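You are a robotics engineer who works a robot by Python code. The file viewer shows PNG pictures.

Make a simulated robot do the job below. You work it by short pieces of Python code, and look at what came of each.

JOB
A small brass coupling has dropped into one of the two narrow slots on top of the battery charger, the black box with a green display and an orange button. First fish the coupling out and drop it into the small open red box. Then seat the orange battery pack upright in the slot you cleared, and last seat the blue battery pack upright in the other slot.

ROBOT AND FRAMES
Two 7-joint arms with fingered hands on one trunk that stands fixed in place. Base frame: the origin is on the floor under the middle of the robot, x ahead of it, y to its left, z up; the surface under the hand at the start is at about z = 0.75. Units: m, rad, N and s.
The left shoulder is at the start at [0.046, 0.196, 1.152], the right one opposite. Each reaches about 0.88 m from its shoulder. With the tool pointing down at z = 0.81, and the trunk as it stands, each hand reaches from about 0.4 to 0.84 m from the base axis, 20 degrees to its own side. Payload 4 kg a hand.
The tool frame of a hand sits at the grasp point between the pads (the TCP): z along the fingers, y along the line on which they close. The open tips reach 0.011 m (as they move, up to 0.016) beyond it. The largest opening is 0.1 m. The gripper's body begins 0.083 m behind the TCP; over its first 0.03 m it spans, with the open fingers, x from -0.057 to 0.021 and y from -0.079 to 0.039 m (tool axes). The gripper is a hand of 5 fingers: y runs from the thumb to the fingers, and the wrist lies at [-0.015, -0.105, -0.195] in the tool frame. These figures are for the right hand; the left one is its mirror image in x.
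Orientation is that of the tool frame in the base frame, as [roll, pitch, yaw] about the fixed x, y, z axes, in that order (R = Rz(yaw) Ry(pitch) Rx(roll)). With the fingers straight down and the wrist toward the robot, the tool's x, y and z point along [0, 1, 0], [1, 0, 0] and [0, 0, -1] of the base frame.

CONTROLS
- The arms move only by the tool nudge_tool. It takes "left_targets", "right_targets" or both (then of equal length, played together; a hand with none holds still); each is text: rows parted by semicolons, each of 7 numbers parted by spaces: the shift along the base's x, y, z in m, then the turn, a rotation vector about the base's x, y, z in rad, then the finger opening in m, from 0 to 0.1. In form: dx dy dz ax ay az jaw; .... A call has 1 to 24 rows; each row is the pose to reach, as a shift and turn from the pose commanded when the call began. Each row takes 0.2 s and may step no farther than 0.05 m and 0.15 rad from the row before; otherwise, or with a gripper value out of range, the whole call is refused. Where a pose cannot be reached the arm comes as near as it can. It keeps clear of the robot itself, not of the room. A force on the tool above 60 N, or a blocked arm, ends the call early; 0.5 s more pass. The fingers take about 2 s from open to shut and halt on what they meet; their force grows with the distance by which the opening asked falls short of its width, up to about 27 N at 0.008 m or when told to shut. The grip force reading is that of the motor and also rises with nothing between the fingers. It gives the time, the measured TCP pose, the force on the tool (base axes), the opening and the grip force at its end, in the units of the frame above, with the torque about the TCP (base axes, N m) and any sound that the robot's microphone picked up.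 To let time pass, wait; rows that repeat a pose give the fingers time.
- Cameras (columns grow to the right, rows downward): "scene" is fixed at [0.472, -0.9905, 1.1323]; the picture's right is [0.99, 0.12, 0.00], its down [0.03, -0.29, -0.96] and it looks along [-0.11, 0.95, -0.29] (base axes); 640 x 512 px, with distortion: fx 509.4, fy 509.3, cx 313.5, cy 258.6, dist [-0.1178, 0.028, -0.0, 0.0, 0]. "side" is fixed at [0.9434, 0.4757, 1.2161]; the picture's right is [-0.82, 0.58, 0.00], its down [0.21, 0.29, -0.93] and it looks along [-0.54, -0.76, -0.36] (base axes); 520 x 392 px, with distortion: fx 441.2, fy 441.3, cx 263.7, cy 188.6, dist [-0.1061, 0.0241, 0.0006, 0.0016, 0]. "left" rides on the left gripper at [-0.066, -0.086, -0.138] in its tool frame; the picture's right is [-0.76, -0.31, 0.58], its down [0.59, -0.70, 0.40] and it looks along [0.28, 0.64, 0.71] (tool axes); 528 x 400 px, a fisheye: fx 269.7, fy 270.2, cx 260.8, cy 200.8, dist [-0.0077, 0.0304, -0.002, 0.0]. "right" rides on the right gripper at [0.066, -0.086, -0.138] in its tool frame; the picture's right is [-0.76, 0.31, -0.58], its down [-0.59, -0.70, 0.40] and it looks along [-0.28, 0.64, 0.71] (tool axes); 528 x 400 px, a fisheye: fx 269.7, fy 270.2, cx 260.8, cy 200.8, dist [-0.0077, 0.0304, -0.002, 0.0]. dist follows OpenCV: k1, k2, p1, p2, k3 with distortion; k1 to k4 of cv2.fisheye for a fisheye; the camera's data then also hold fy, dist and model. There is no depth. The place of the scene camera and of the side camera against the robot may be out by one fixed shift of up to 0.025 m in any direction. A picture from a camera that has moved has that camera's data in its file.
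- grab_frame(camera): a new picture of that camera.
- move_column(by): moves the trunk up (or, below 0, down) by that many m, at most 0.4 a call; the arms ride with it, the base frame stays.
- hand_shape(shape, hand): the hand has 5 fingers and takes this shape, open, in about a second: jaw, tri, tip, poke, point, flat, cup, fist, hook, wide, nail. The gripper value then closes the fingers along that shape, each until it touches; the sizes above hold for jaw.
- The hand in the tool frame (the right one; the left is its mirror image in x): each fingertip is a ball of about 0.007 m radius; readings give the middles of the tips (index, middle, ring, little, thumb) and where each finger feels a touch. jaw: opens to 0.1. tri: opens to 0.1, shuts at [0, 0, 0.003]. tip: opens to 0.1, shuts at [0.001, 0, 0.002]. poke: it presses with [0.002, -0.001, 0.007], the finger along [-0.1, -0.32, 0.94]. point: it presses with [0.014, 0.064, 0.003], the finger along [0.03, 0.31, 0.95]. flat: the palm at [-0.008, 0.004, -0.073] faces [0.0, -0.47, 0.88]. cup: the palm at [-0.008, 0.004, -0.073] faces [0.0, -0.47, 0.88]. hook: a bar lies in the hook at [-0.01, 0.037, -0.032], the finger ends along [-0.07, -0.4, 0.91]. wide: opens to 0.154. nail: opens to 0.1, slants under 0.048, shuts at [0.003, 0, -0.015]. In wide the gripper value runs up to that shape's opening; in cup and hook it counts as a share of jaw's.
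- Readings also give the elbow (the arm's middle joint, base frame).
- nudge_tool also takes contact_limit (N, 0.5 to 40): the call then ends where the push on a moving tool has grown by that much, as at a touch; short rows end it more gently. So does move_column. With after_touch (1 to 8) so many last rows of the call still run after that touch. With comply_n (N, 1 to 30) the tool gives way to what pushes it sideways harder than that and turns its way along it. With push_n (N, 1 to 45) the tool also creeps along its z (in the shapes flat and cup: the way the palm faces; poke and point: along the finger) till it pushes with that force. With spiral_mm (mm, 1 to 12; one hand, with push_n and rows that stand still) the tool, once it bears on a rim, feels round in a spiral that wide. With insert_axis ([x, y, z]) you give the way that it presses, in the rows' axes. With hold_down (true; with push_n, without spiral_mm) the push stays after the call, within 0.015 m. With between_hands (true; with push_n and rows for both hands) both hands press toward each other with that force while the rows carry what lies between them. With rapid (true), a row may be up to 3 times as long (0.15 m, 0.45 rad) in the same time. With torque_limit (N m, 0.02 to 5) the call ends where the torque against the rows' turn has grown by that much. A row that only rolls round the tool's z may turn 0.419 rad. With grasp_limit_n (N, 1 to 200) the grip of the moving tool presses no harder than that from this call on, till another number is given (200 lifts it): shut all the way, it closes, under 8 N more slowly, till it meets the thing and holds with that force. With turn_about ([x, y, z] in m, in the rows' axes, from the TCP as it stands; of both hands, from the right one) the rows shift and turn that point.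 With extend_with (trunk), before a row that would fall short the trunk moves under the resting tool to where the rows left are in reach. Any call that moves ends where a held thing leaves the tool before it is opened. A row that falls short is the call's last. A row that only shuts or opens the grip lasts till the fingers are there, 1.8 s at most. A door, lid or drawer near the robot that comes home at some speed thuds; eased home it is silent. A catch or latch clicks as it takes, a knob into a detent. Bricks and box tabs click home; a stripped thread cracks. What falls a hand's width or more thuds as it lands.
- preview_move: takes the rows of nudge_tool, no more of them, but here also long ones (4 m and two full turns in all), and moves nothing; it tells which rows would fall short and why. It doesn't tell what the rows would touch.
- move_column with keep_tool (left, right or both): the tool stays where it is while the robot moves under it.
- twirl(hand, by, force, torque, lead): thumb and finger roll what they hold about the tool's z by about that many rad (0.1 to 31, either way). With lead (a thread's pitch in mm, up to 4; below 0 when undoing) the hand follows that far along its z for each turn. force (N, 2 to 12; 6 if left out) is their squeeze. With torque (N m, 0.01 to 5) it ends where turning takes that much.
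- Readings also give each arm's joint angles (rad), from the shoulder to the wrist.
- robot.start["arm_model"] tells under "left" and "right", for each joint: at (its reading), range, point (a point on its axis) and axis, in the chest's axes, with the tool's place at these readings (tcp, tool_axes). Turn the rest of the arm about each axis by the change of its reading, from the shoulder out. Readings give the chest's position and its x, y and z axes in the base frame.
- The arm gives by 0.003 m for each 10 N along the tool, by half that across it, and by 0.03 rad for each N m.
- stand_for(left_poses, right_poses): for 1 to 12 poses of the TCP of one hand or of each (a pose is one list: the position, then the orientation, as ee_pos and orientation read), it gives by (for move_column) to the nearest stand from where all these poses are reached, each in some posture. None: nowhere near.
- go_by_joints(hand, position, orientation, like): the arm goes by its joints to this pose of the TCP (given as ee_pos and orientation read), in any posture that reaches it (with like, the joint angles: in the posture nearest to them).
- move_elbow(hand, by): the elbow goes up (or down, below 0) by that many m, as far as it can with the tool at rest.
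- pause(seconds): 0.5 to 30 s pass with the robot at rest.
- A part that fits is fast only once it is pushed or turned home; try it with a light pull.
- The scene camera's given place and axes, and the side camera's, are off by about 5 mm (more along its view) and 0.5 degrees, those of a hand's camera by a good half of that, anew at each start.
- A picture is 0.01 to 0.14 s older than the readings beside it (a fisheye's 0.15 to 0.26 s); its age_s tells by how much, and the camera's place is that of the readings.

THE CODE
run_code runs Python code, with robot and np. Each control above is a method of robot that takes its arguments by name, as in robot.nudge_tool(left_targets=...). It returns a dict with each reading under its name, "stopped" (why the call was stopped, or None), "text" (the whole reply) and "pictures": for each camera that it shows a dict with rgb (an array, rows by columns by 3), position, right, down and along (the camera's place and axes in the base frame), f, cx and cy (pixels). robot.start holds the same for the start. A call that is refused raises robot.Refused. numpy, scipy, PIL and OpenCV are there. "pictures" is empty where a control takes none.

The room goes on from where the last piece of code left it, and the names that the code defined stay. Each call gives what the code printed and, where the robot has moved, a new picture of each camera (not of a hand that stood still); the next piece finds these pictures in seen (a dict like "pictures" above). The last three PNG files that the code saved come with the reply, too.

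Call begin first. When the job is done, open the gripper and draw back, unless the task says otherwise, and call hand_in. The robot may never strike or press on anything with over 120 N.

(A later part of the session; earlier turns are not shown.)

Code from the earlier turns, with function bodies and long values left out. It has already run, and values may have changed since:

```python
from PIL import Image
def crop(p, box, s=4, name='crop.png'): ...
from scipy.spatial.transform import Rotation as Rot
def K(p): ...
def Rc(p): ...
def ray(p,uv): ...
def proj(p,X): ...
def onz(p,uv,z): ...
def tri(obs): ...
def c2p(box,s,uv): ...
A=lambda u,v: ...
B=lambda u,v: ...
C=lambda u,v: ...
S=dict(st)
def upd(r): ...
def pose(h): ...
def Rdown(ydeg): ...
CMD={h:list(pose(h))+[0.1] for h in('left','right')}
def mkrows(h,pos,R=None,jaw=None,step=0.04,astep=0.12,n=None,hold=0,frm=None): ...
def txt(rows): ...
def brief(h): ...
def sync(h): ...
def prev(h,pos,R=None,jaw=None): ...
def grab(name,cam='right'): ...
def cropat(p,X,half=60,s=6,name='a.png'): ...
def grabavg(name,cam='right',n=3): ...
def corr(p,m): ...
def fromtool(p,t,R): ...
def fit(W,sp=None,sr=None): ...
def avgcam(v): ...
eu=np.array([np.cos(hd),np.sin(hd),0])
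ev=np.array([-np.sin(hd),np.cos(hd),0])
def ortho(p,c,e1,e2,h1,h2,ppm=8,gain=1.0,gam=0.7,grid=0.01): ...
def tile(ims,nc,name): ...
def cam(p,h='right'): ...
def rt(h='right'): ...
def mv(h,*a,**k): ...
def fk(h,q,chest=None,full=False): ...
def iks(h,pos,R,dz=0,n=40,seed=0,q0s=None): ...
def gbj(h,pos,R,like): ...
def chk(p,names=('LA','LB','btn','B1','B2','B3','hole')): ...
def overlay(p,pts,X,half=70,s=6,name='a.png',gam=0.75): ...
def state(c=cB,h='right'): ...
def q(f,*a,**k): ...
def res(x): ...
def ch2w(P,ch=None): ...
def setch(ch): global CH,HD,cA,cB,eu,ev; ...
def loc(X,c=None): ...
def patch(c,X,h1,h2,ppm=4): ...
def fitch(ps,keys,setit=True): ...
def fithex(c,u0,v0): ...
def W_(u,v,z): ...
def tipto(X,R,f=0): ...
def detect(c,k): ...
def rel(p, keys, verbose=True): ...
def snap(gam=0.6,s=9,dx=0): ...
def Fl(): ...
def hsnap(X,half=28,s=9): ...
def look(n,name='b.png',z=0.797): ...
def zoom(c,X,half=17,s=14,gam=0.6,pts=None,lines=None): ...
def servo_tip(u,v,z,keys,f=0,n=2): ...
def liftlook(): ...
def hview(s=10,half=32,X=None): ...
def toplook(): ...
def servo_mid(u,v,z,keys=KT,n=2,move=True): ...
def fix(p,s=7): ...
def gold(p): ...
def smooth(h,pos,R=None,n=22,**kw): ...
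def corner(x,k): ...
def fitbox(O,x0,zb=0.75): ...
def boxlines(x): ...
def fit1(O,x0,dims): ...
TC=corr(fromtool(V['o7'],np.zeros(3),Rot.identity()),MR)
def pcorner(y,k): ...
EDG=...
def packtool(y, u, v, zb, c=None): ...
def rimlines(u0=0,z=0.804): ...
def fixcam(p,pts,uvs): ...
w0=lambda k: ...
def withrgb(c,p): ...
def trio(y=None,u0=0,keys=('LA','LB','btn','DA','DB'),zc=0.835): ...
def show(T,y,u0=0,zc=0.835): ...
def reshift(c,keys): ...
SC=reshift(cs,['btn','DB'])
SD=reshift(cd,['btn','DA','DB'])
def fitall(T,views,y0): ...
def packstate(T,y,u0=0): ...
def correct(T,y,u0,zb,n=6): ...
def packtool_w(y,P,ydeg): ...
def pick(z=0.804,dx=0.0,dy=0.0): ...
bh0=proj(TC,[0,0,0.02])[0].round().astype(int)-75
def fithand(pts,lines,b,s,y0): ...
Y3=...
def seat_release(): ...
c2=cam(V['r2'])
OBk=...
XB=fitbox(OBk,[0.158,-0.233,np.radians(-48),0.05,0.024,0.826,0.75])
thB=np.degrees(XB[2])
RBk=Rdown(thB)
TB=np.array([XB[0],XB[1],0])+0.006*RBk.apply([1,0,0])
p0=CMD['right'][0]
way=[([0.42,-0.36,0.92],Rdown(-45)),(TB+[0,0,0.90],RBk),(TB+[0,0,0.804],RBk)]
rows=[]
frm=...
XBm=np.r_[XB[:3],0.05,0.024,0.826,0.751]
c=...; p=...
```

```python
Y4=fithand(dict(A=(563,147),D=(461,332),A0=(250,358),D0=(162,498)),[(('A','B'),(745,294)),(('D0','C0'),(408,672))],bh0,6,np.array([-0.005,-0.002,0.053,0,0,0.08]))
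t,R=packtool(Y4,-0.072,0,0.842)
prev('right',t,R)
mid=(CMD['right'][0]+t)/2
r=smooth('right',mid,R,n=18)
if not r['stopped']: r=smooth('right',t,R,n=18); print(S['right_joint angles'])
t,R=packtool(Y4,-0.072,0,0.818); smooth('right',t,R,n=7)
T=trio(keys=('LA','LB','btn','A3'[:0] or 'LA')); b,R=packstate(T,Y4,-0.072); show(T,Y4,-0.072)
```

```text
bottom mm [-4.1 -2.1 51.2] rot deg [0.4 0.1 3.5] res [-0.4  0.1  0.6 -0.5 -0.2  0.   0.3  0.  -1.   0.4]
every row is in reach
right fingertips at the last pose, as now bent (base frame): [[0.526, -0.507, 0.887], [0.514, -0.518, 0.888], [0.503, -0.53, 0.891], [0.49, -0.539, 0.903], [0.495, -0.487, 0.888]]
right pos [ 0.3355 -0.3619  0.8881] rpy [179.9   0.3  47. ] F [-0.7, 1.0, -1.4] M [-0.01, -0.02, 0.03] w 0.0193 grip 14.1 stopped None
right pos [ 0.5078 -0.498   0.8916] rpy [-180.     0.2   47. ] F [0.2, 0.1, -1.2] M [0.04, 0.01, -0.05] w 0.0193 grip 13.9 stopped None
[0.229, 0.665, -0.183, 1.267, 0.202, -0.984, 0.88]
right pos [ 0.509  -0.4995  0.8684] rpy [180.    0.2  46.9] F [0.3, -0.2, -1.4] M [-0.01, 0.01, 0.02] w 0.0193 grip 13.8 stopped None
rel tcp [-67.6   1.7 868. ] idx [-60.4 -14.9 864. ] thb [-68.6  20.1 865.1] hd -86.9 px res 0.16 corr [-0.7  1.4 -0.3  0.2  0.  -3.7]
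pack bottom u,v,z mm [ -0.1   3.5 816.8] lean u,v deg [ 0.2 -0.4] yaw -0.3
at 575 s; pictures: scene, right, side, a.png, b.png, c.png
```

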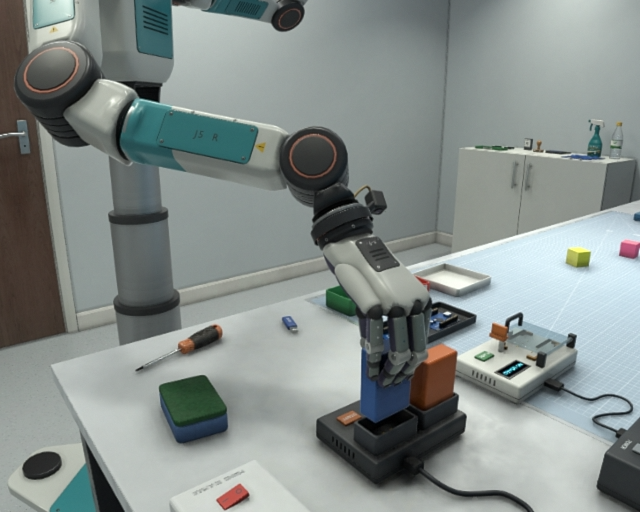

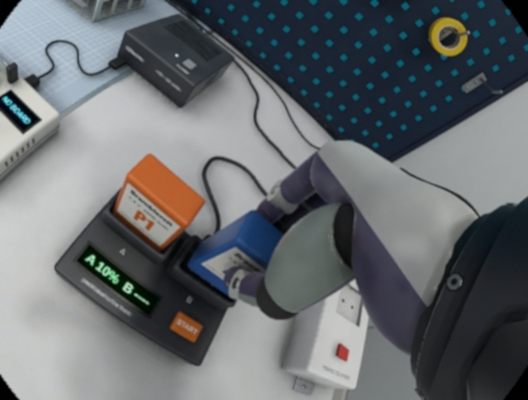

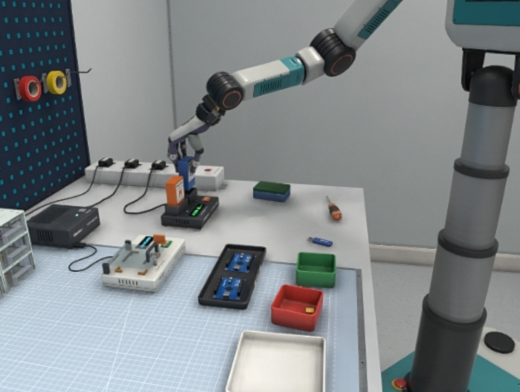

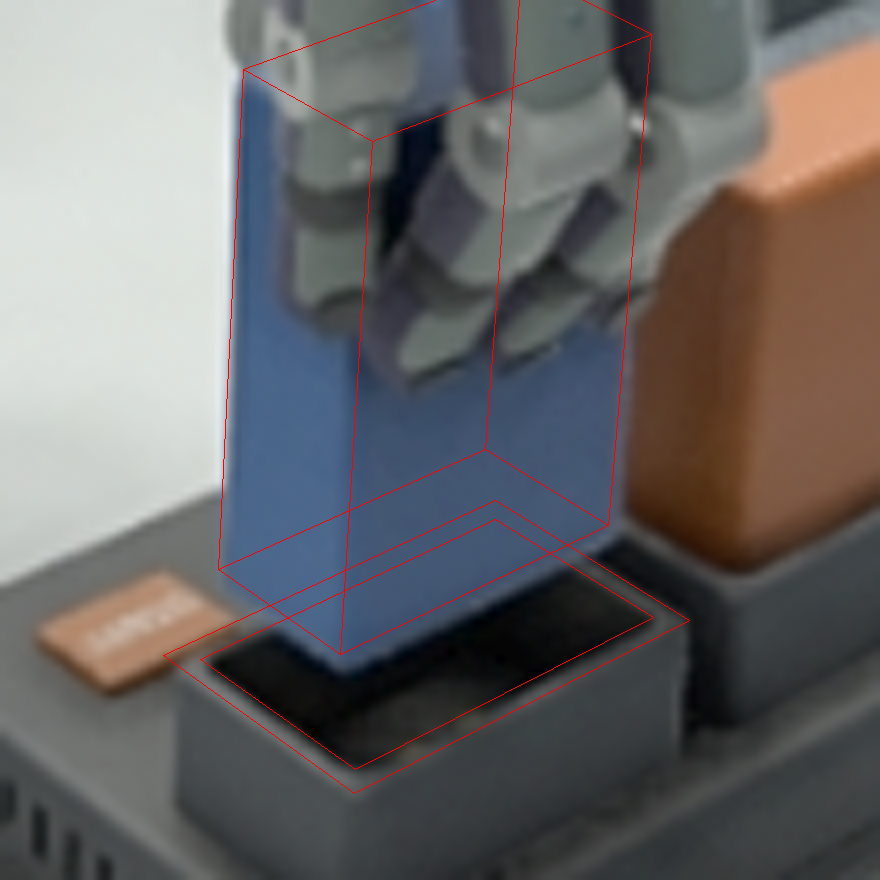

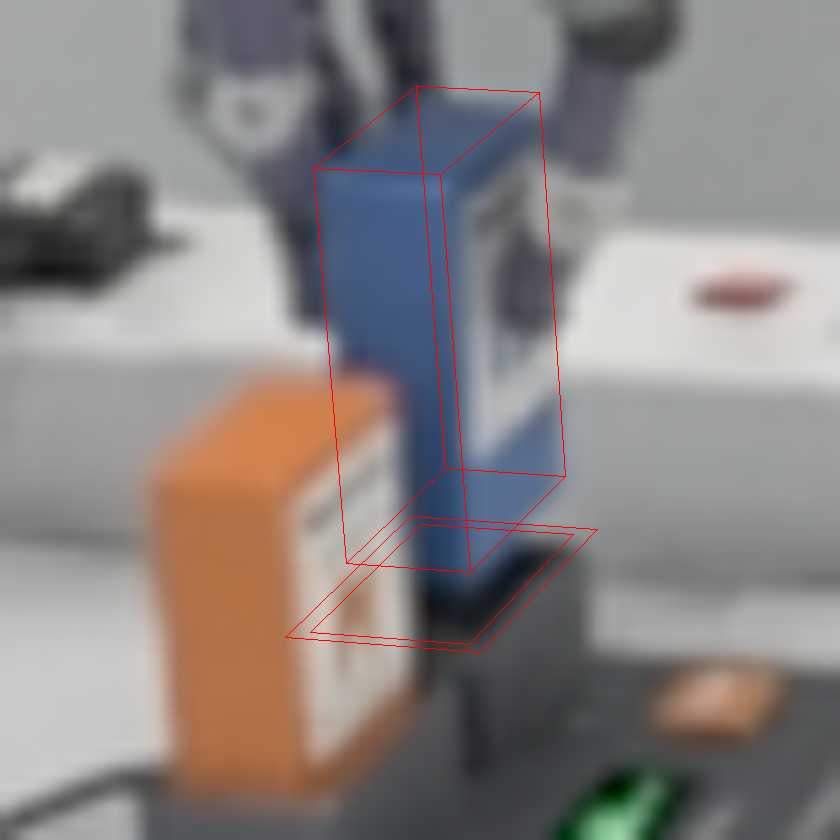

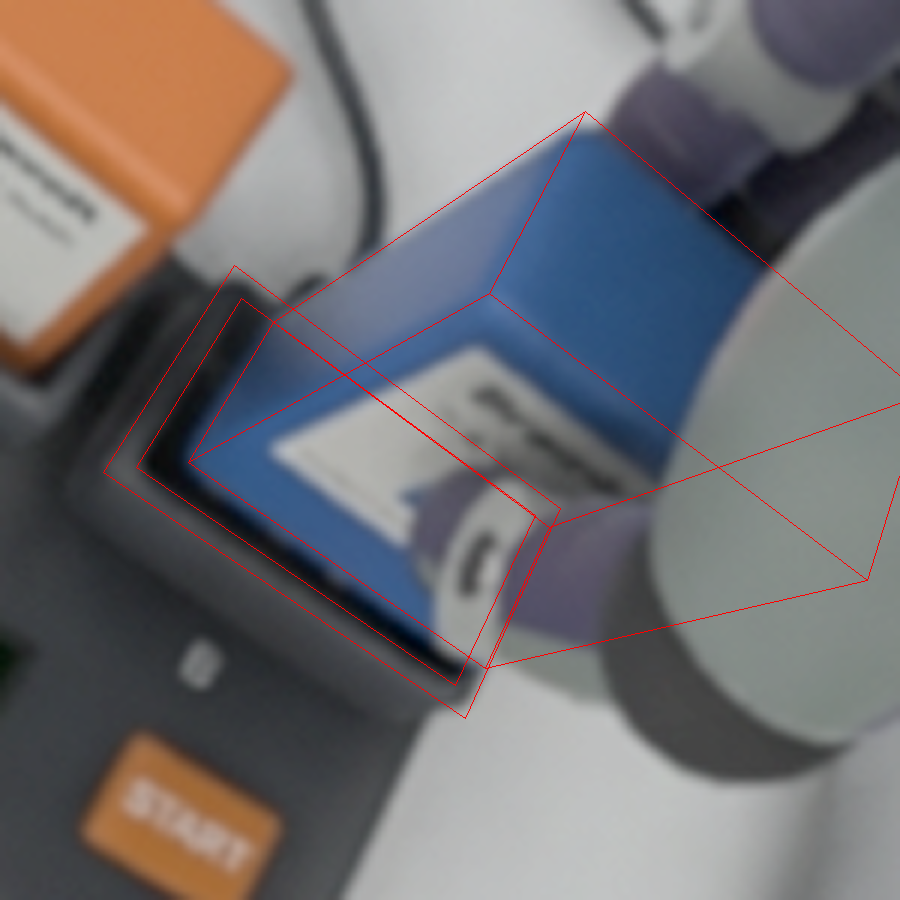

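```python
Y4[2]+=0.002
smooth('right',CMD['right'][0]-0.003*ev+[0,0,-0.005],n=5)
T=trio(keys=('LA','LB','btn')); b,R=packstate(T,Y4,-0.072); show(T,Y4,-0.072,0.83)
```

```text
right pos [ 0.5122 -0.5006  0.8634] rpy [180.    0.2  47. ] F [-0.1, -0.9, -0.6] M [0.01, -0.01, 0.0] w 0.0192 grip 14.4 stopped None
rel tcp [-67.4  -1.5 863.2] idx [-60.1 -18.1 859.3] thb [-67.4  17.4 860.3] hd -86.8 px res 0.12 corr [-1.3  0.1 -0.4  0.2  0.  -4.2]
pack bottom u,v,z mm [  0.2   0.3 810.1] lean u,v deg [ 0.1 -0.4] yaw -0.3
at 578 s; pictures: scene, right, side, a.png, b.png, c.png
```

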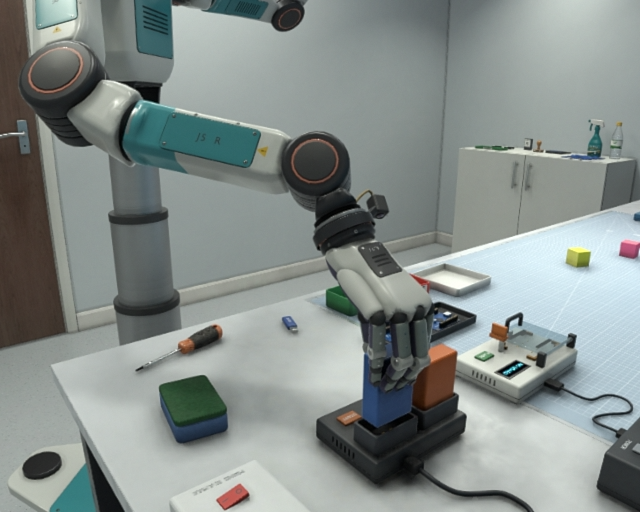

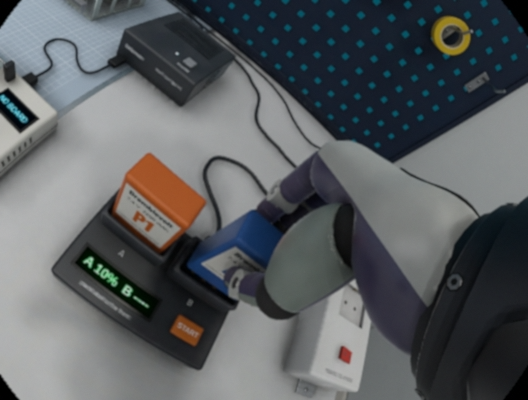

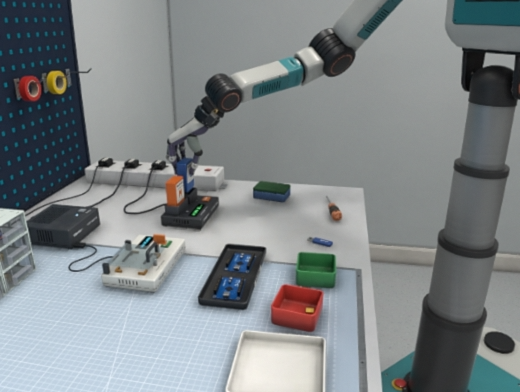

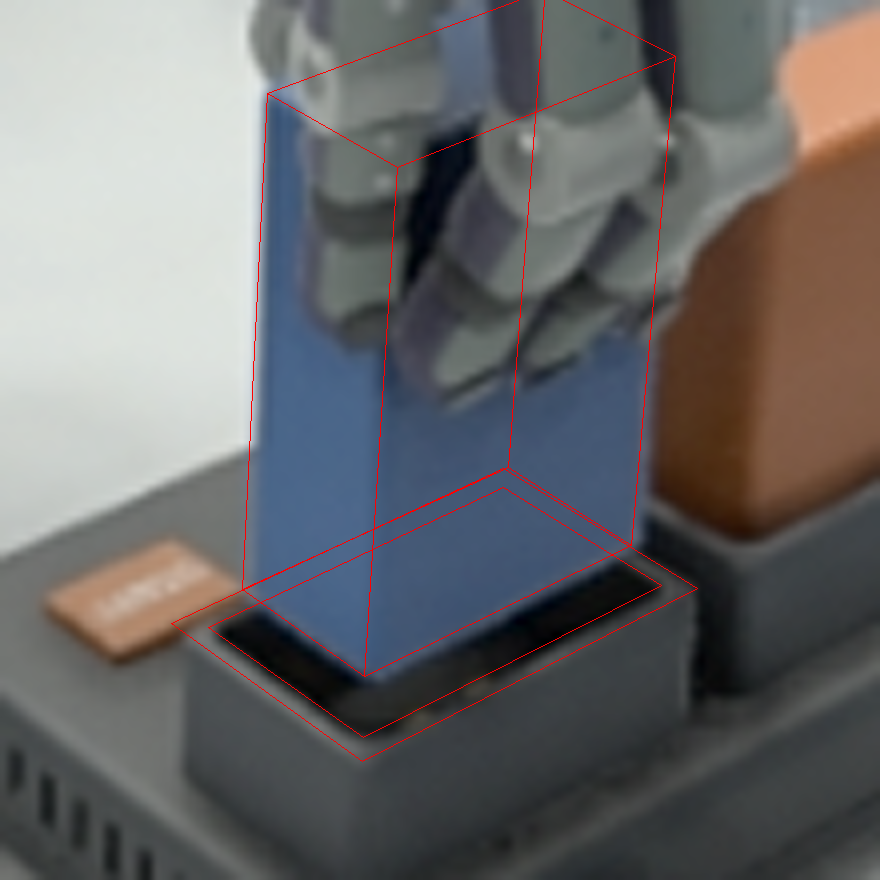

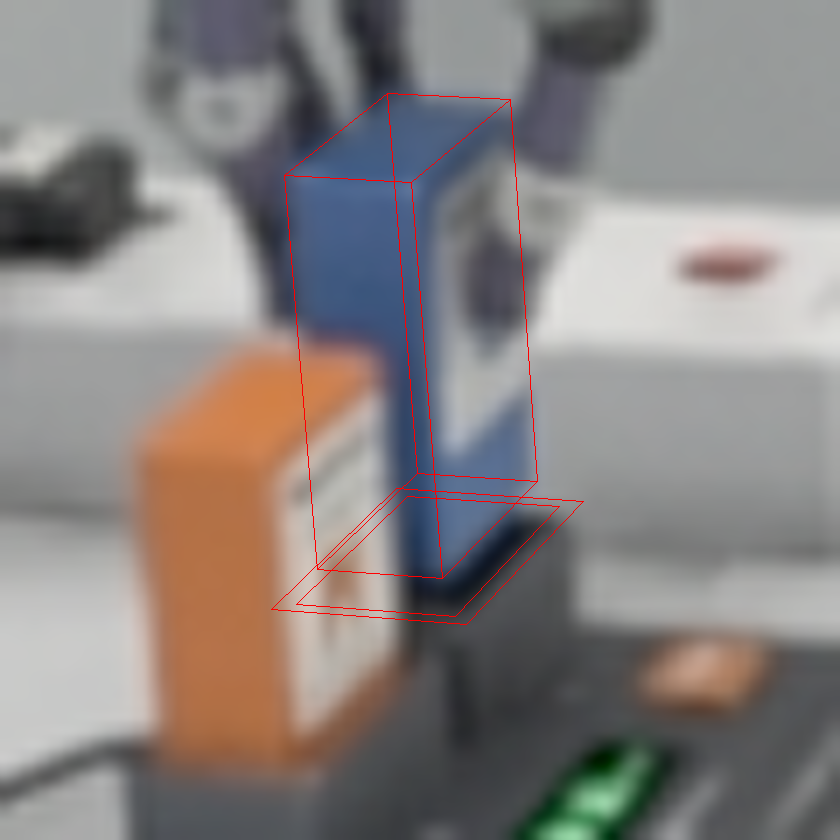

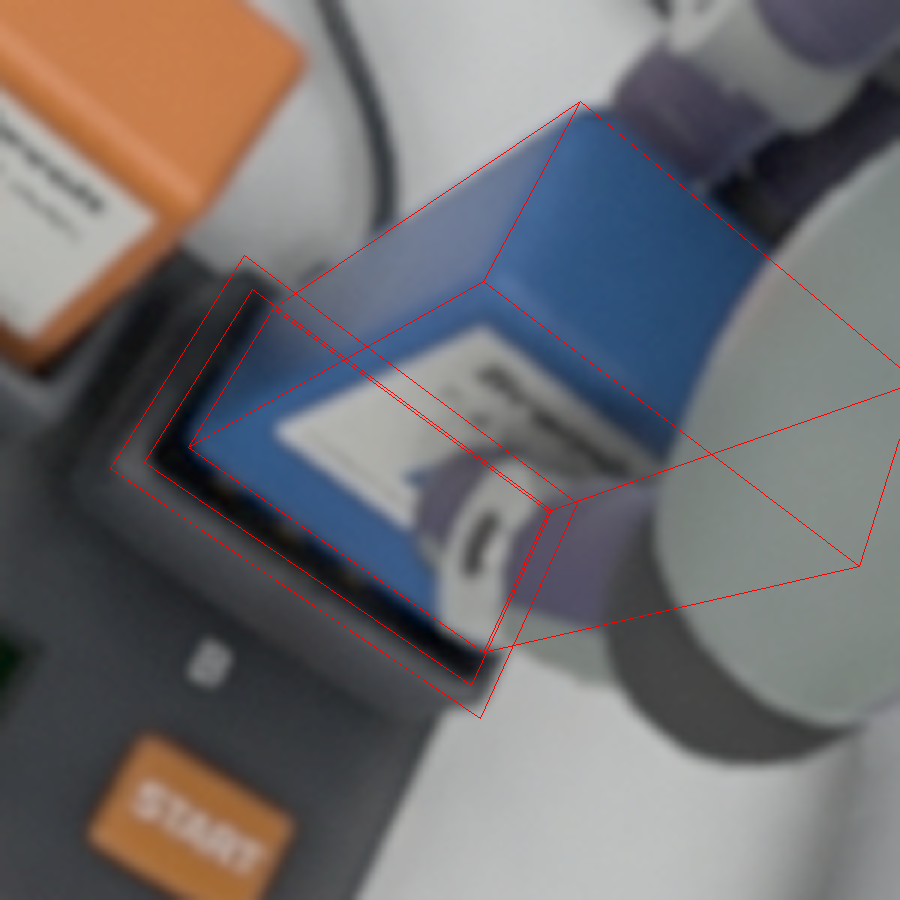

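```python
print(CMD['right'][0], CMD['right'][2])
import inspect
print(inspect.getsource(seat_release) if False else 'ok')
p=grabavg('h',n=2)
Image.fromarray(p['rgb']).save('a.png')
s=robot.grab_frame(camera='scene')['pictures']['scene']
Image.fromarray(s['rgb']).save('b.png')
s2=robot.grab_frame(camera='side')['pictures']['side']
Image.fromarray(s2['rgb']).save('c.png')
```

```text
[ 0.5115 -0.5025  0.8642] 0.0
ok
at 579 s; pictures: scene, side, a.png, b.png, c.png
```

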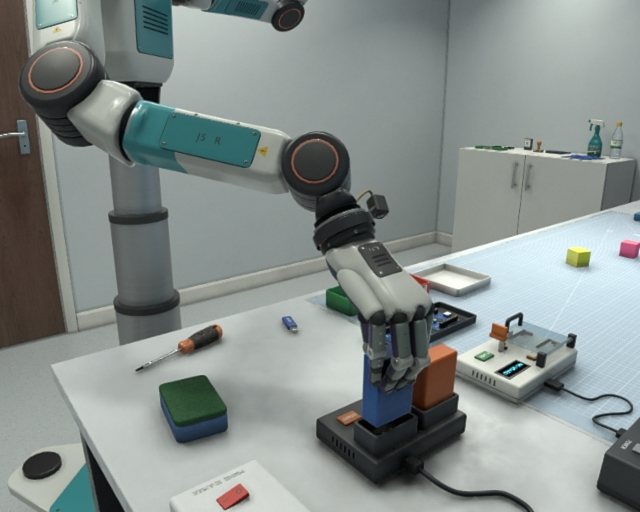

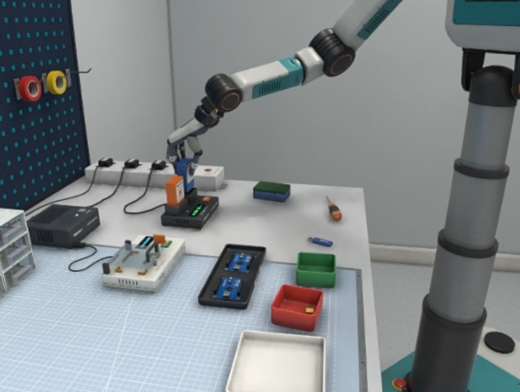

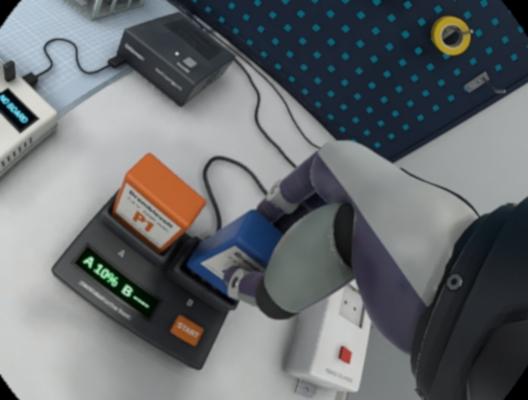

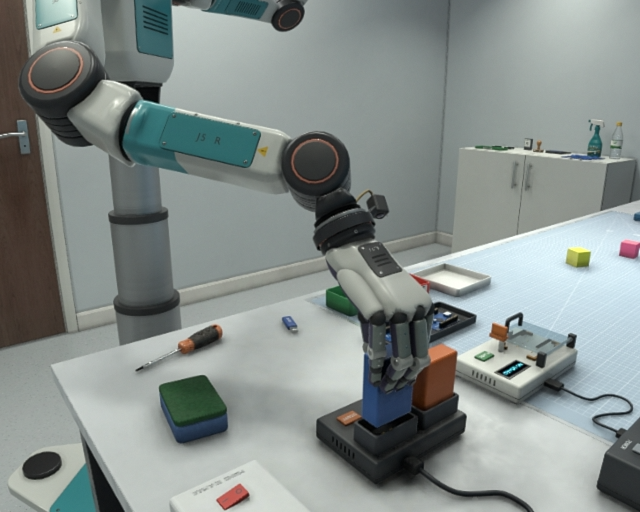

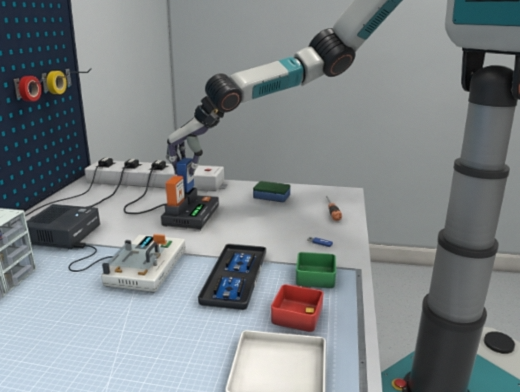

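```python
z0=pose('right')[0][2] if isinstance(pose('right'),(tuple,list)) else None
print('z0',z0)
q(mv,'right',CMD['right'][0]-0.0005*eu)
r=mv('right',CMD['right'][0]+np.array([0,0,-0.032]),step=0.0015,contact_limit=3)
print(r['stopped'])
print(pose('right')[0])
p=grabavg('h',n=3)
Image.fromarray(ortho(cam(p),W_(-0.03,0.04,0.7803),-eu,-ev,0.075,0.04,7,1.2,grid=None)).save('a.png')
```

```text
z0 0.8635
right pos [ 0.5113 -0.502   0.855 ] rpy [-180.     0.3   47. ] F [0.5, 0.8, 0.4] M [-0.03, 0.05, -0.03] w 0.018 grip 13.6 stopped stopped in row 7 (right hand): the force on the tool changed by as much as was asked; the commanded pose now lies on the row's line, as far along as the tool got
stopped in row 7 (right hand): the force on the tool changed by as much as was asked; the commanded pose now lies on the row's line, as far along as the tool got
[ 0.5113 -0.502   0.855 ]
at 582 s; pictures: scene, right, side, a.png
```

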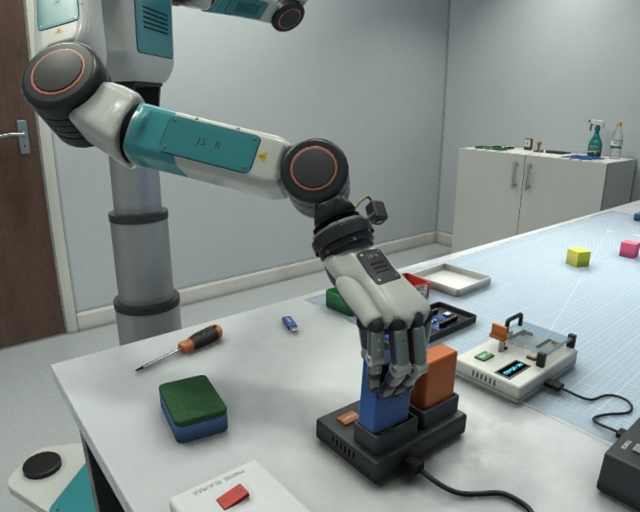

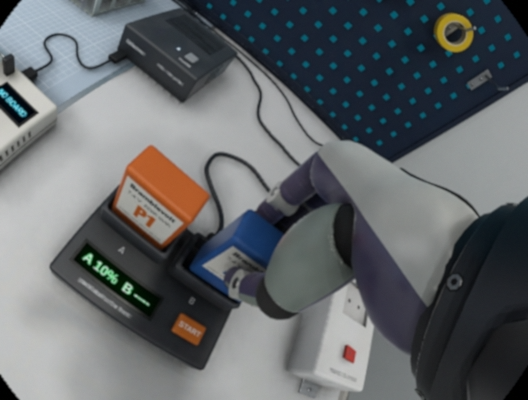

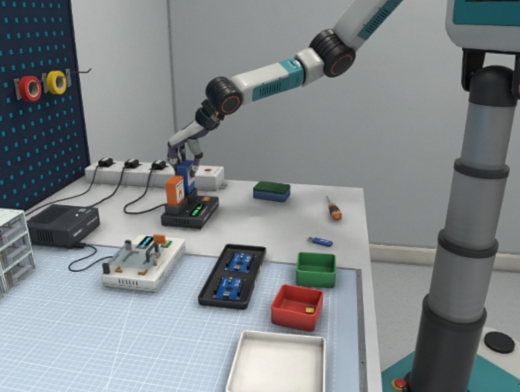

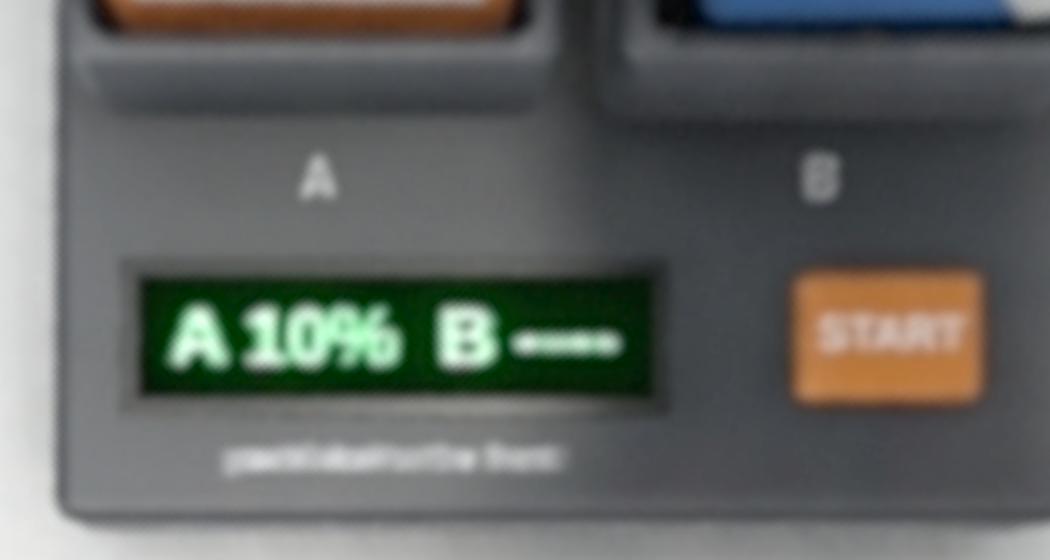

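```python
print(CMD['right'][0])
r=robot.pause(seconds=1.0); print(r['text'])
ph=grabavg('h',n=3)
ps=grabavg('s',cam='scene',n=4) if False else None
```

```text
[ 0.5113 -0.502   0.855 ]
time_s: 583.0
left_ee_pos: [0.4998, 0.3009, 1.4094]
left_orientation: [-3.14, 0.001, 1.572]
left_ft_force: [0.3, 0.5, -0.2]
left_mean force: [-0.08, -0.08, 0.29]
left_moment: [0.0, 0.01, 0.01]
left_width: 0.0997
left_finger_force: 0.1
left_shape: jaw
left_fingertips: [[-0.0064, 0.0553, 0.0004], [0.0108, 0.0571, 0.0039], [0.0276, 0.0585, -0.0001], [0.0429, 0.0532, -0.021], [0.0002, -0.0578, 0.003]]
left_joint angles: [1.342, 0.99, -0.627, 1.887, 1.19, -1.838, 0.627]
left_elbow: [0.2245, 0.4762, 1.387]
right_ee_pos: [0.5108, -0.5022, 0.8553]
right_orientation: [-3.141, 0.005, 0.82]
right_ft_force: [0.1, 0.3, -0.3]
right_mean force: [-0.01, 0.1, 0.01]
right_moment: [0.0, 0.05, -0.04]
right_width: 0.018
right_finger_force: 13.6
right_shape: jaw
right_fingertips: [[0.0063, 0.0169, 0.0039], [-0.0112, 0.0162, 0.0035], [-0.0276, 0.0164, -0.0009], [-0.0416, 0.0132, -0.0111], [0.0, -0.0195, 0.0037]]
right_touch: [[0.0066, 0.0127, 0.004], [-0.0104, 0.0112, 0.0047], [-0.0268, 0.0096, -0.0001], -, [0.0003, -0.0135, 0.0031]]
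right_joint angles: [0.264, 0.616, -0.202, 1.122, 0.166, -0.878, 0.873]
right_elbow: [0.1222, -0.3893, 1.1458]
trunk travel left (down, up): [-0.607, 0.14]
chest position: [0.002, -0.0006, 1.4116]
chest axes: [[1.0, 0.0, -0.0047], [0.0, 1.0, 0.0], [0.0047, 0.0, 1.0]]
at 584 s; pictures: scene, side
```

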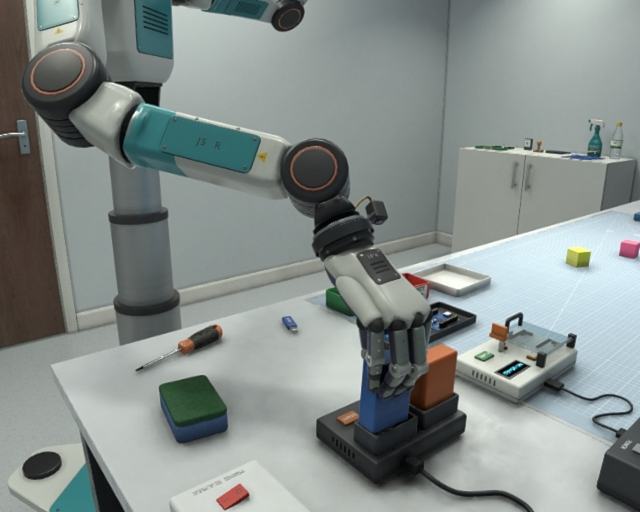

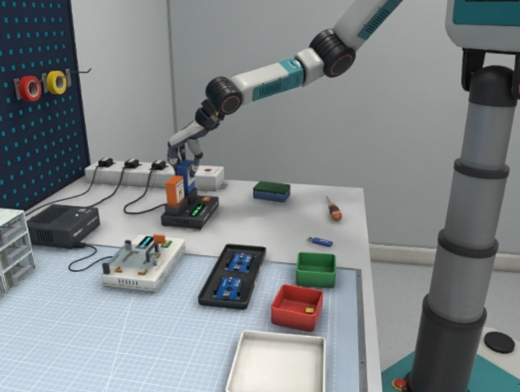

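```python
ph=grabavg('h',n=3)
ps=grabavg('s','scene',4)
pd=grabavg('d','side',4)
X=W_(-0.072,0,0.812)
cropat(ph,X,60,8,'a.png')
cropat(ps,X,50,9,'b.png')
cropat(pd,X,36,12,'c.png')
```

```text
a.png box (167, 210, 287, 330) s 8
b.png box (345, 361, 445, 461) s 9
c.png box (147, 153, 219, 225) s 12
at 585 s; pictures: scene, side, a.png, b.png, c.png
```

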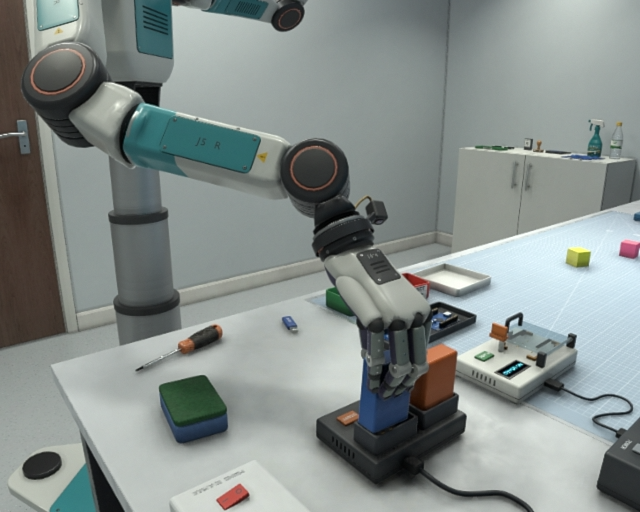

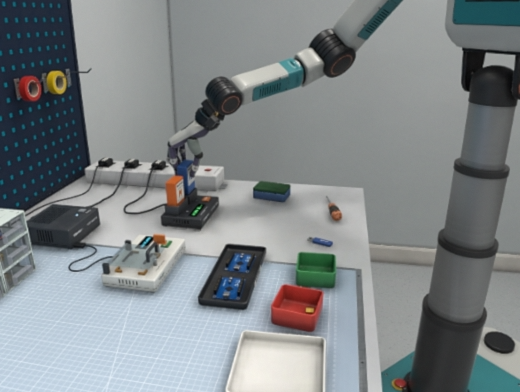

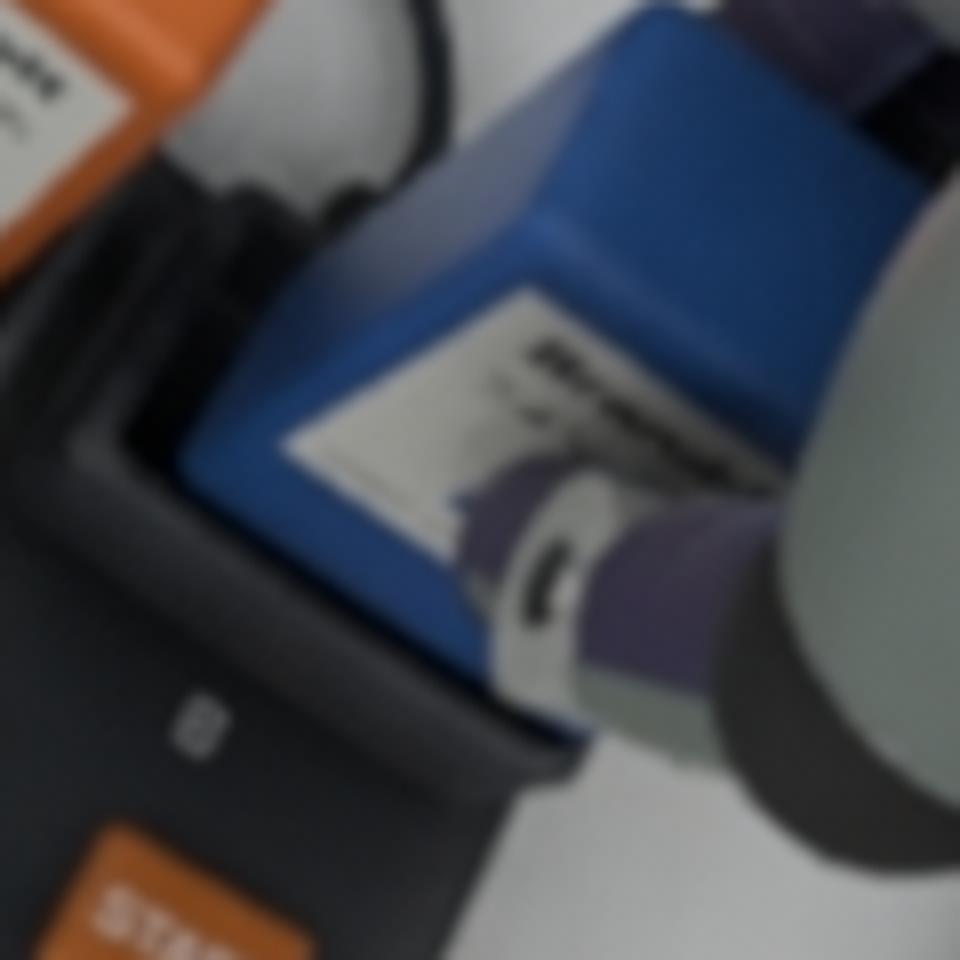

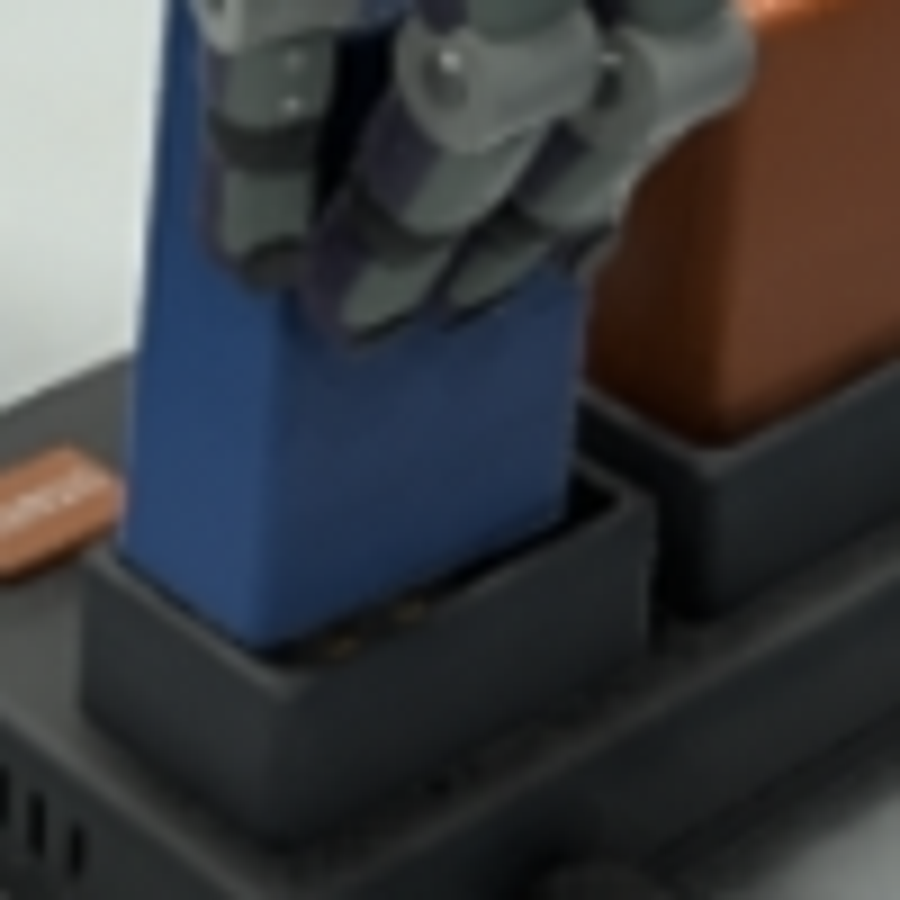

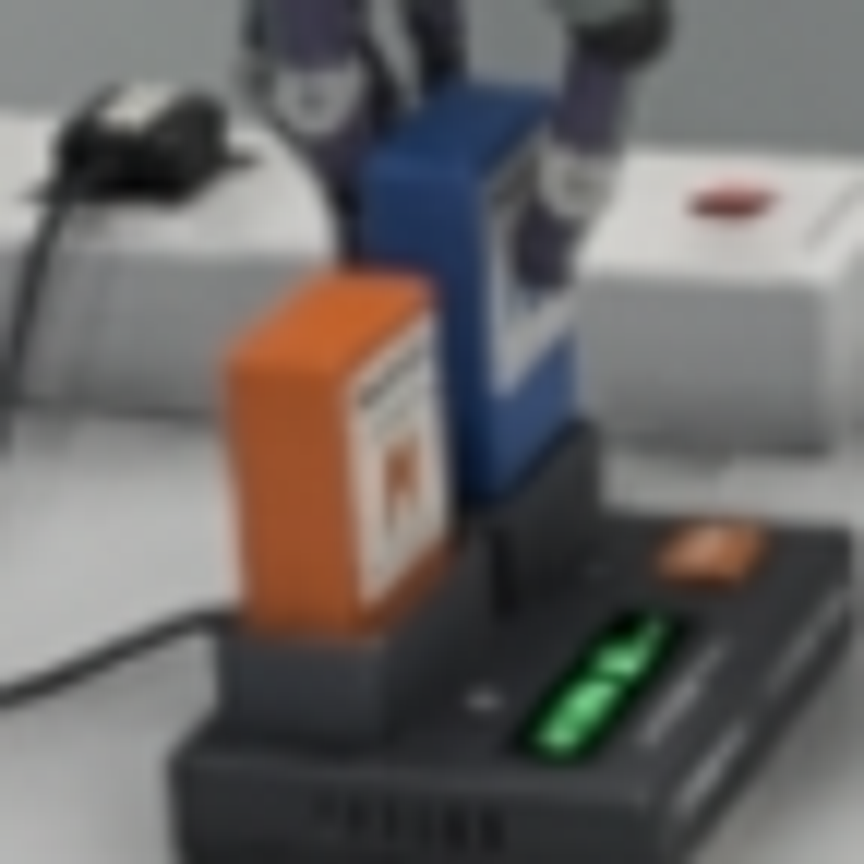

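```python
T=trio(keys=('LA','LB','btn'))
print(packstate(T,Y4,-0.072))
show(T,Y4,-0.072)
print(Y4, eu, ev)
```

```text
rel tcp [-68.6  -1.3 855.6] idx [-61.5 -17.8 851.7] thb [-69.7  18.2 852. ] hd -86.9 px res 0.09 corr [-0.5  1.2 -0.2  0.1  0.  -4.1]
pack bottom u,v,z mm [ -1.2   0.6 802.5] lean u,v deg [ 0.2 -0.5] yaw -0.4
(array([-0.0732,  0.0006,  0.8025]), Rotation.from_matrix(array([[ 0.7283,  0.6852, -0.0088],
                            [ 0.6852, -0.7283,  0.0036],
                            [-0.0039, -0.0086, -1.    ]])))
[-0.0041 -0.0021  0.0532  0.0071  0.0012  0.0603] [0.724  0.6898 0.    ] [-0.6898  0.724   0.    ]
at 587 s; pictures: scene, side, a.png, b.png, c.png
```

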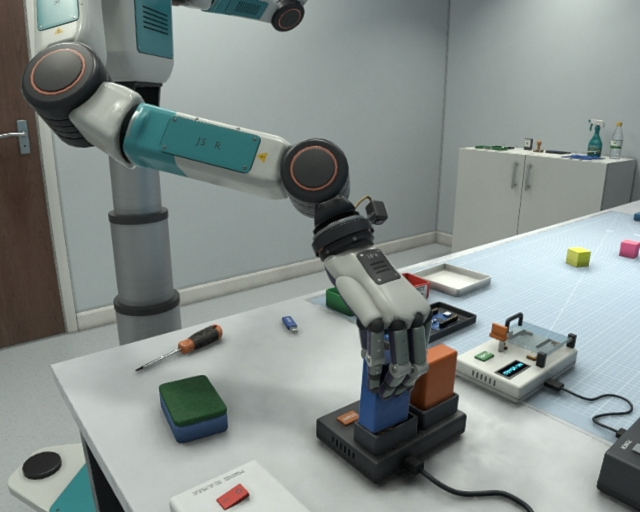

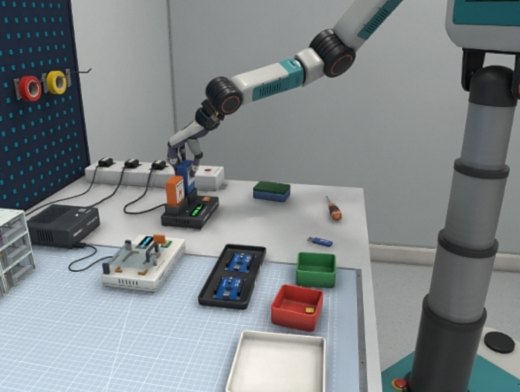

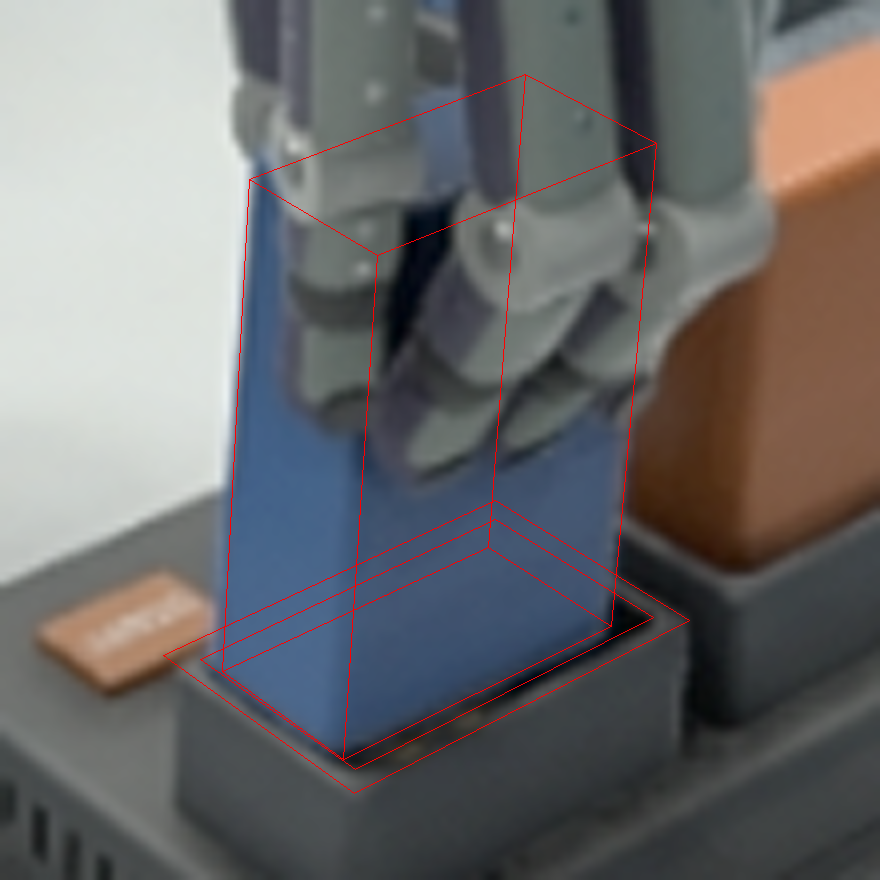

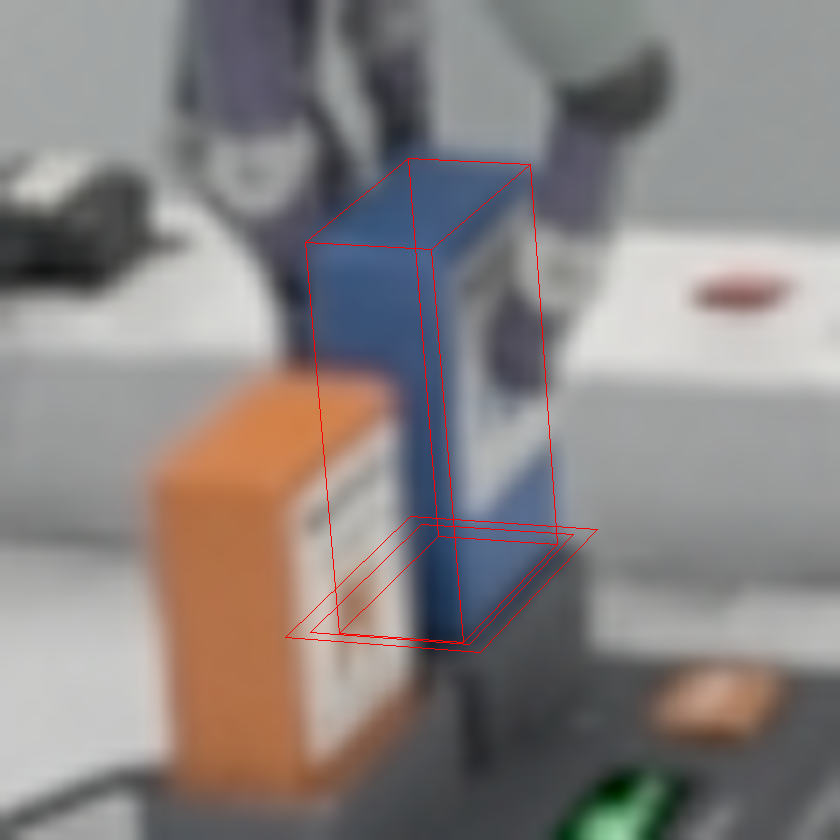

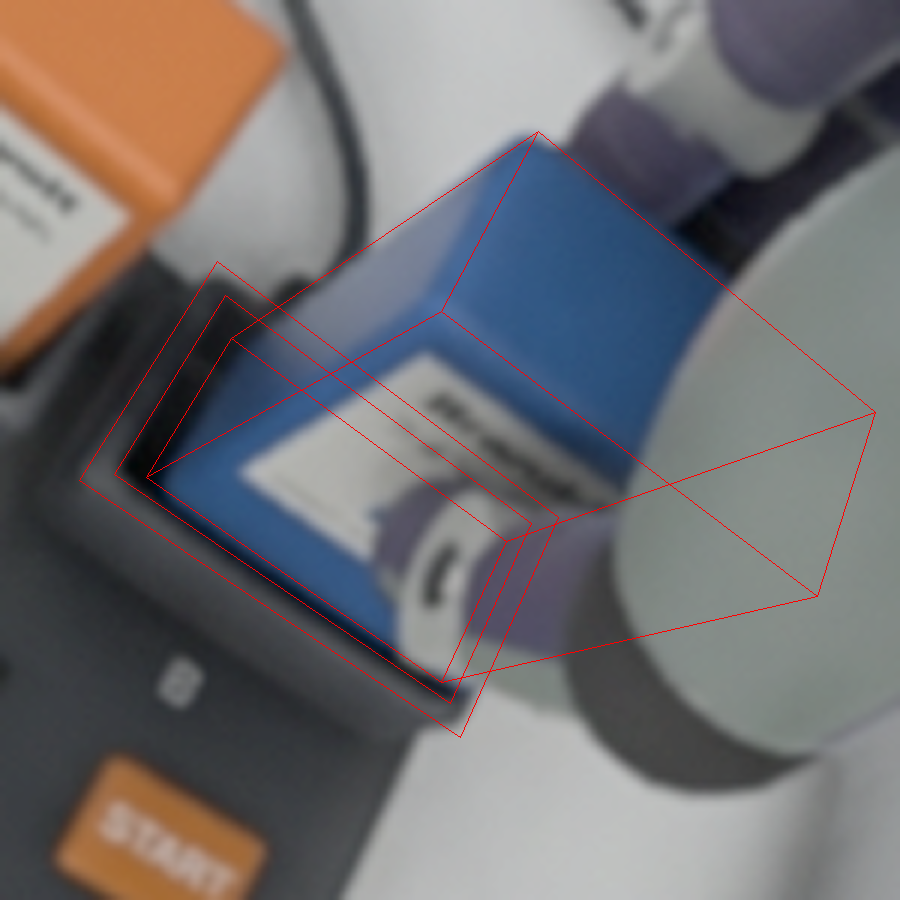

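```python
q(mv,'right',CMD['right'][0]+np.array([0,0,0.003]),step=0.002)
q(mv,'right',CMD['right'][0]+0.0025*eu-0.0005*ev,step=0.002,hold=2)
T=trio(keys=('LA','LB','btn'))
print(packstate(T,Y4,-0.072))
show(T,Y4,-0.072)
```

```text
rel tcp [-66.   -2.  859.4] idx [-58.8 -18.5 855.5] thb [-66.8  16.8 856.4] hd -86.9 px res 0.16 corr [-0.6  1.4 -0.3  0.2  0.  -4.8]
pack bottom u,v,z mm [  1.5  -0.3 806.2] lean u,v deg [ 0.2 -0.3] yaw -0.3
(array([-0.0705, -0.0003,  0.8062]), Rotation.from_matrix(array([[ 0.7281,  0.6854, -0.0065],
                            [ 0.6855, -0.7281,  0.0018],
                            [-0.0035, -0.0058, -1.    ]])))
at 590 s; pictures: scene, right, side, a.png, b.png, c.png
```

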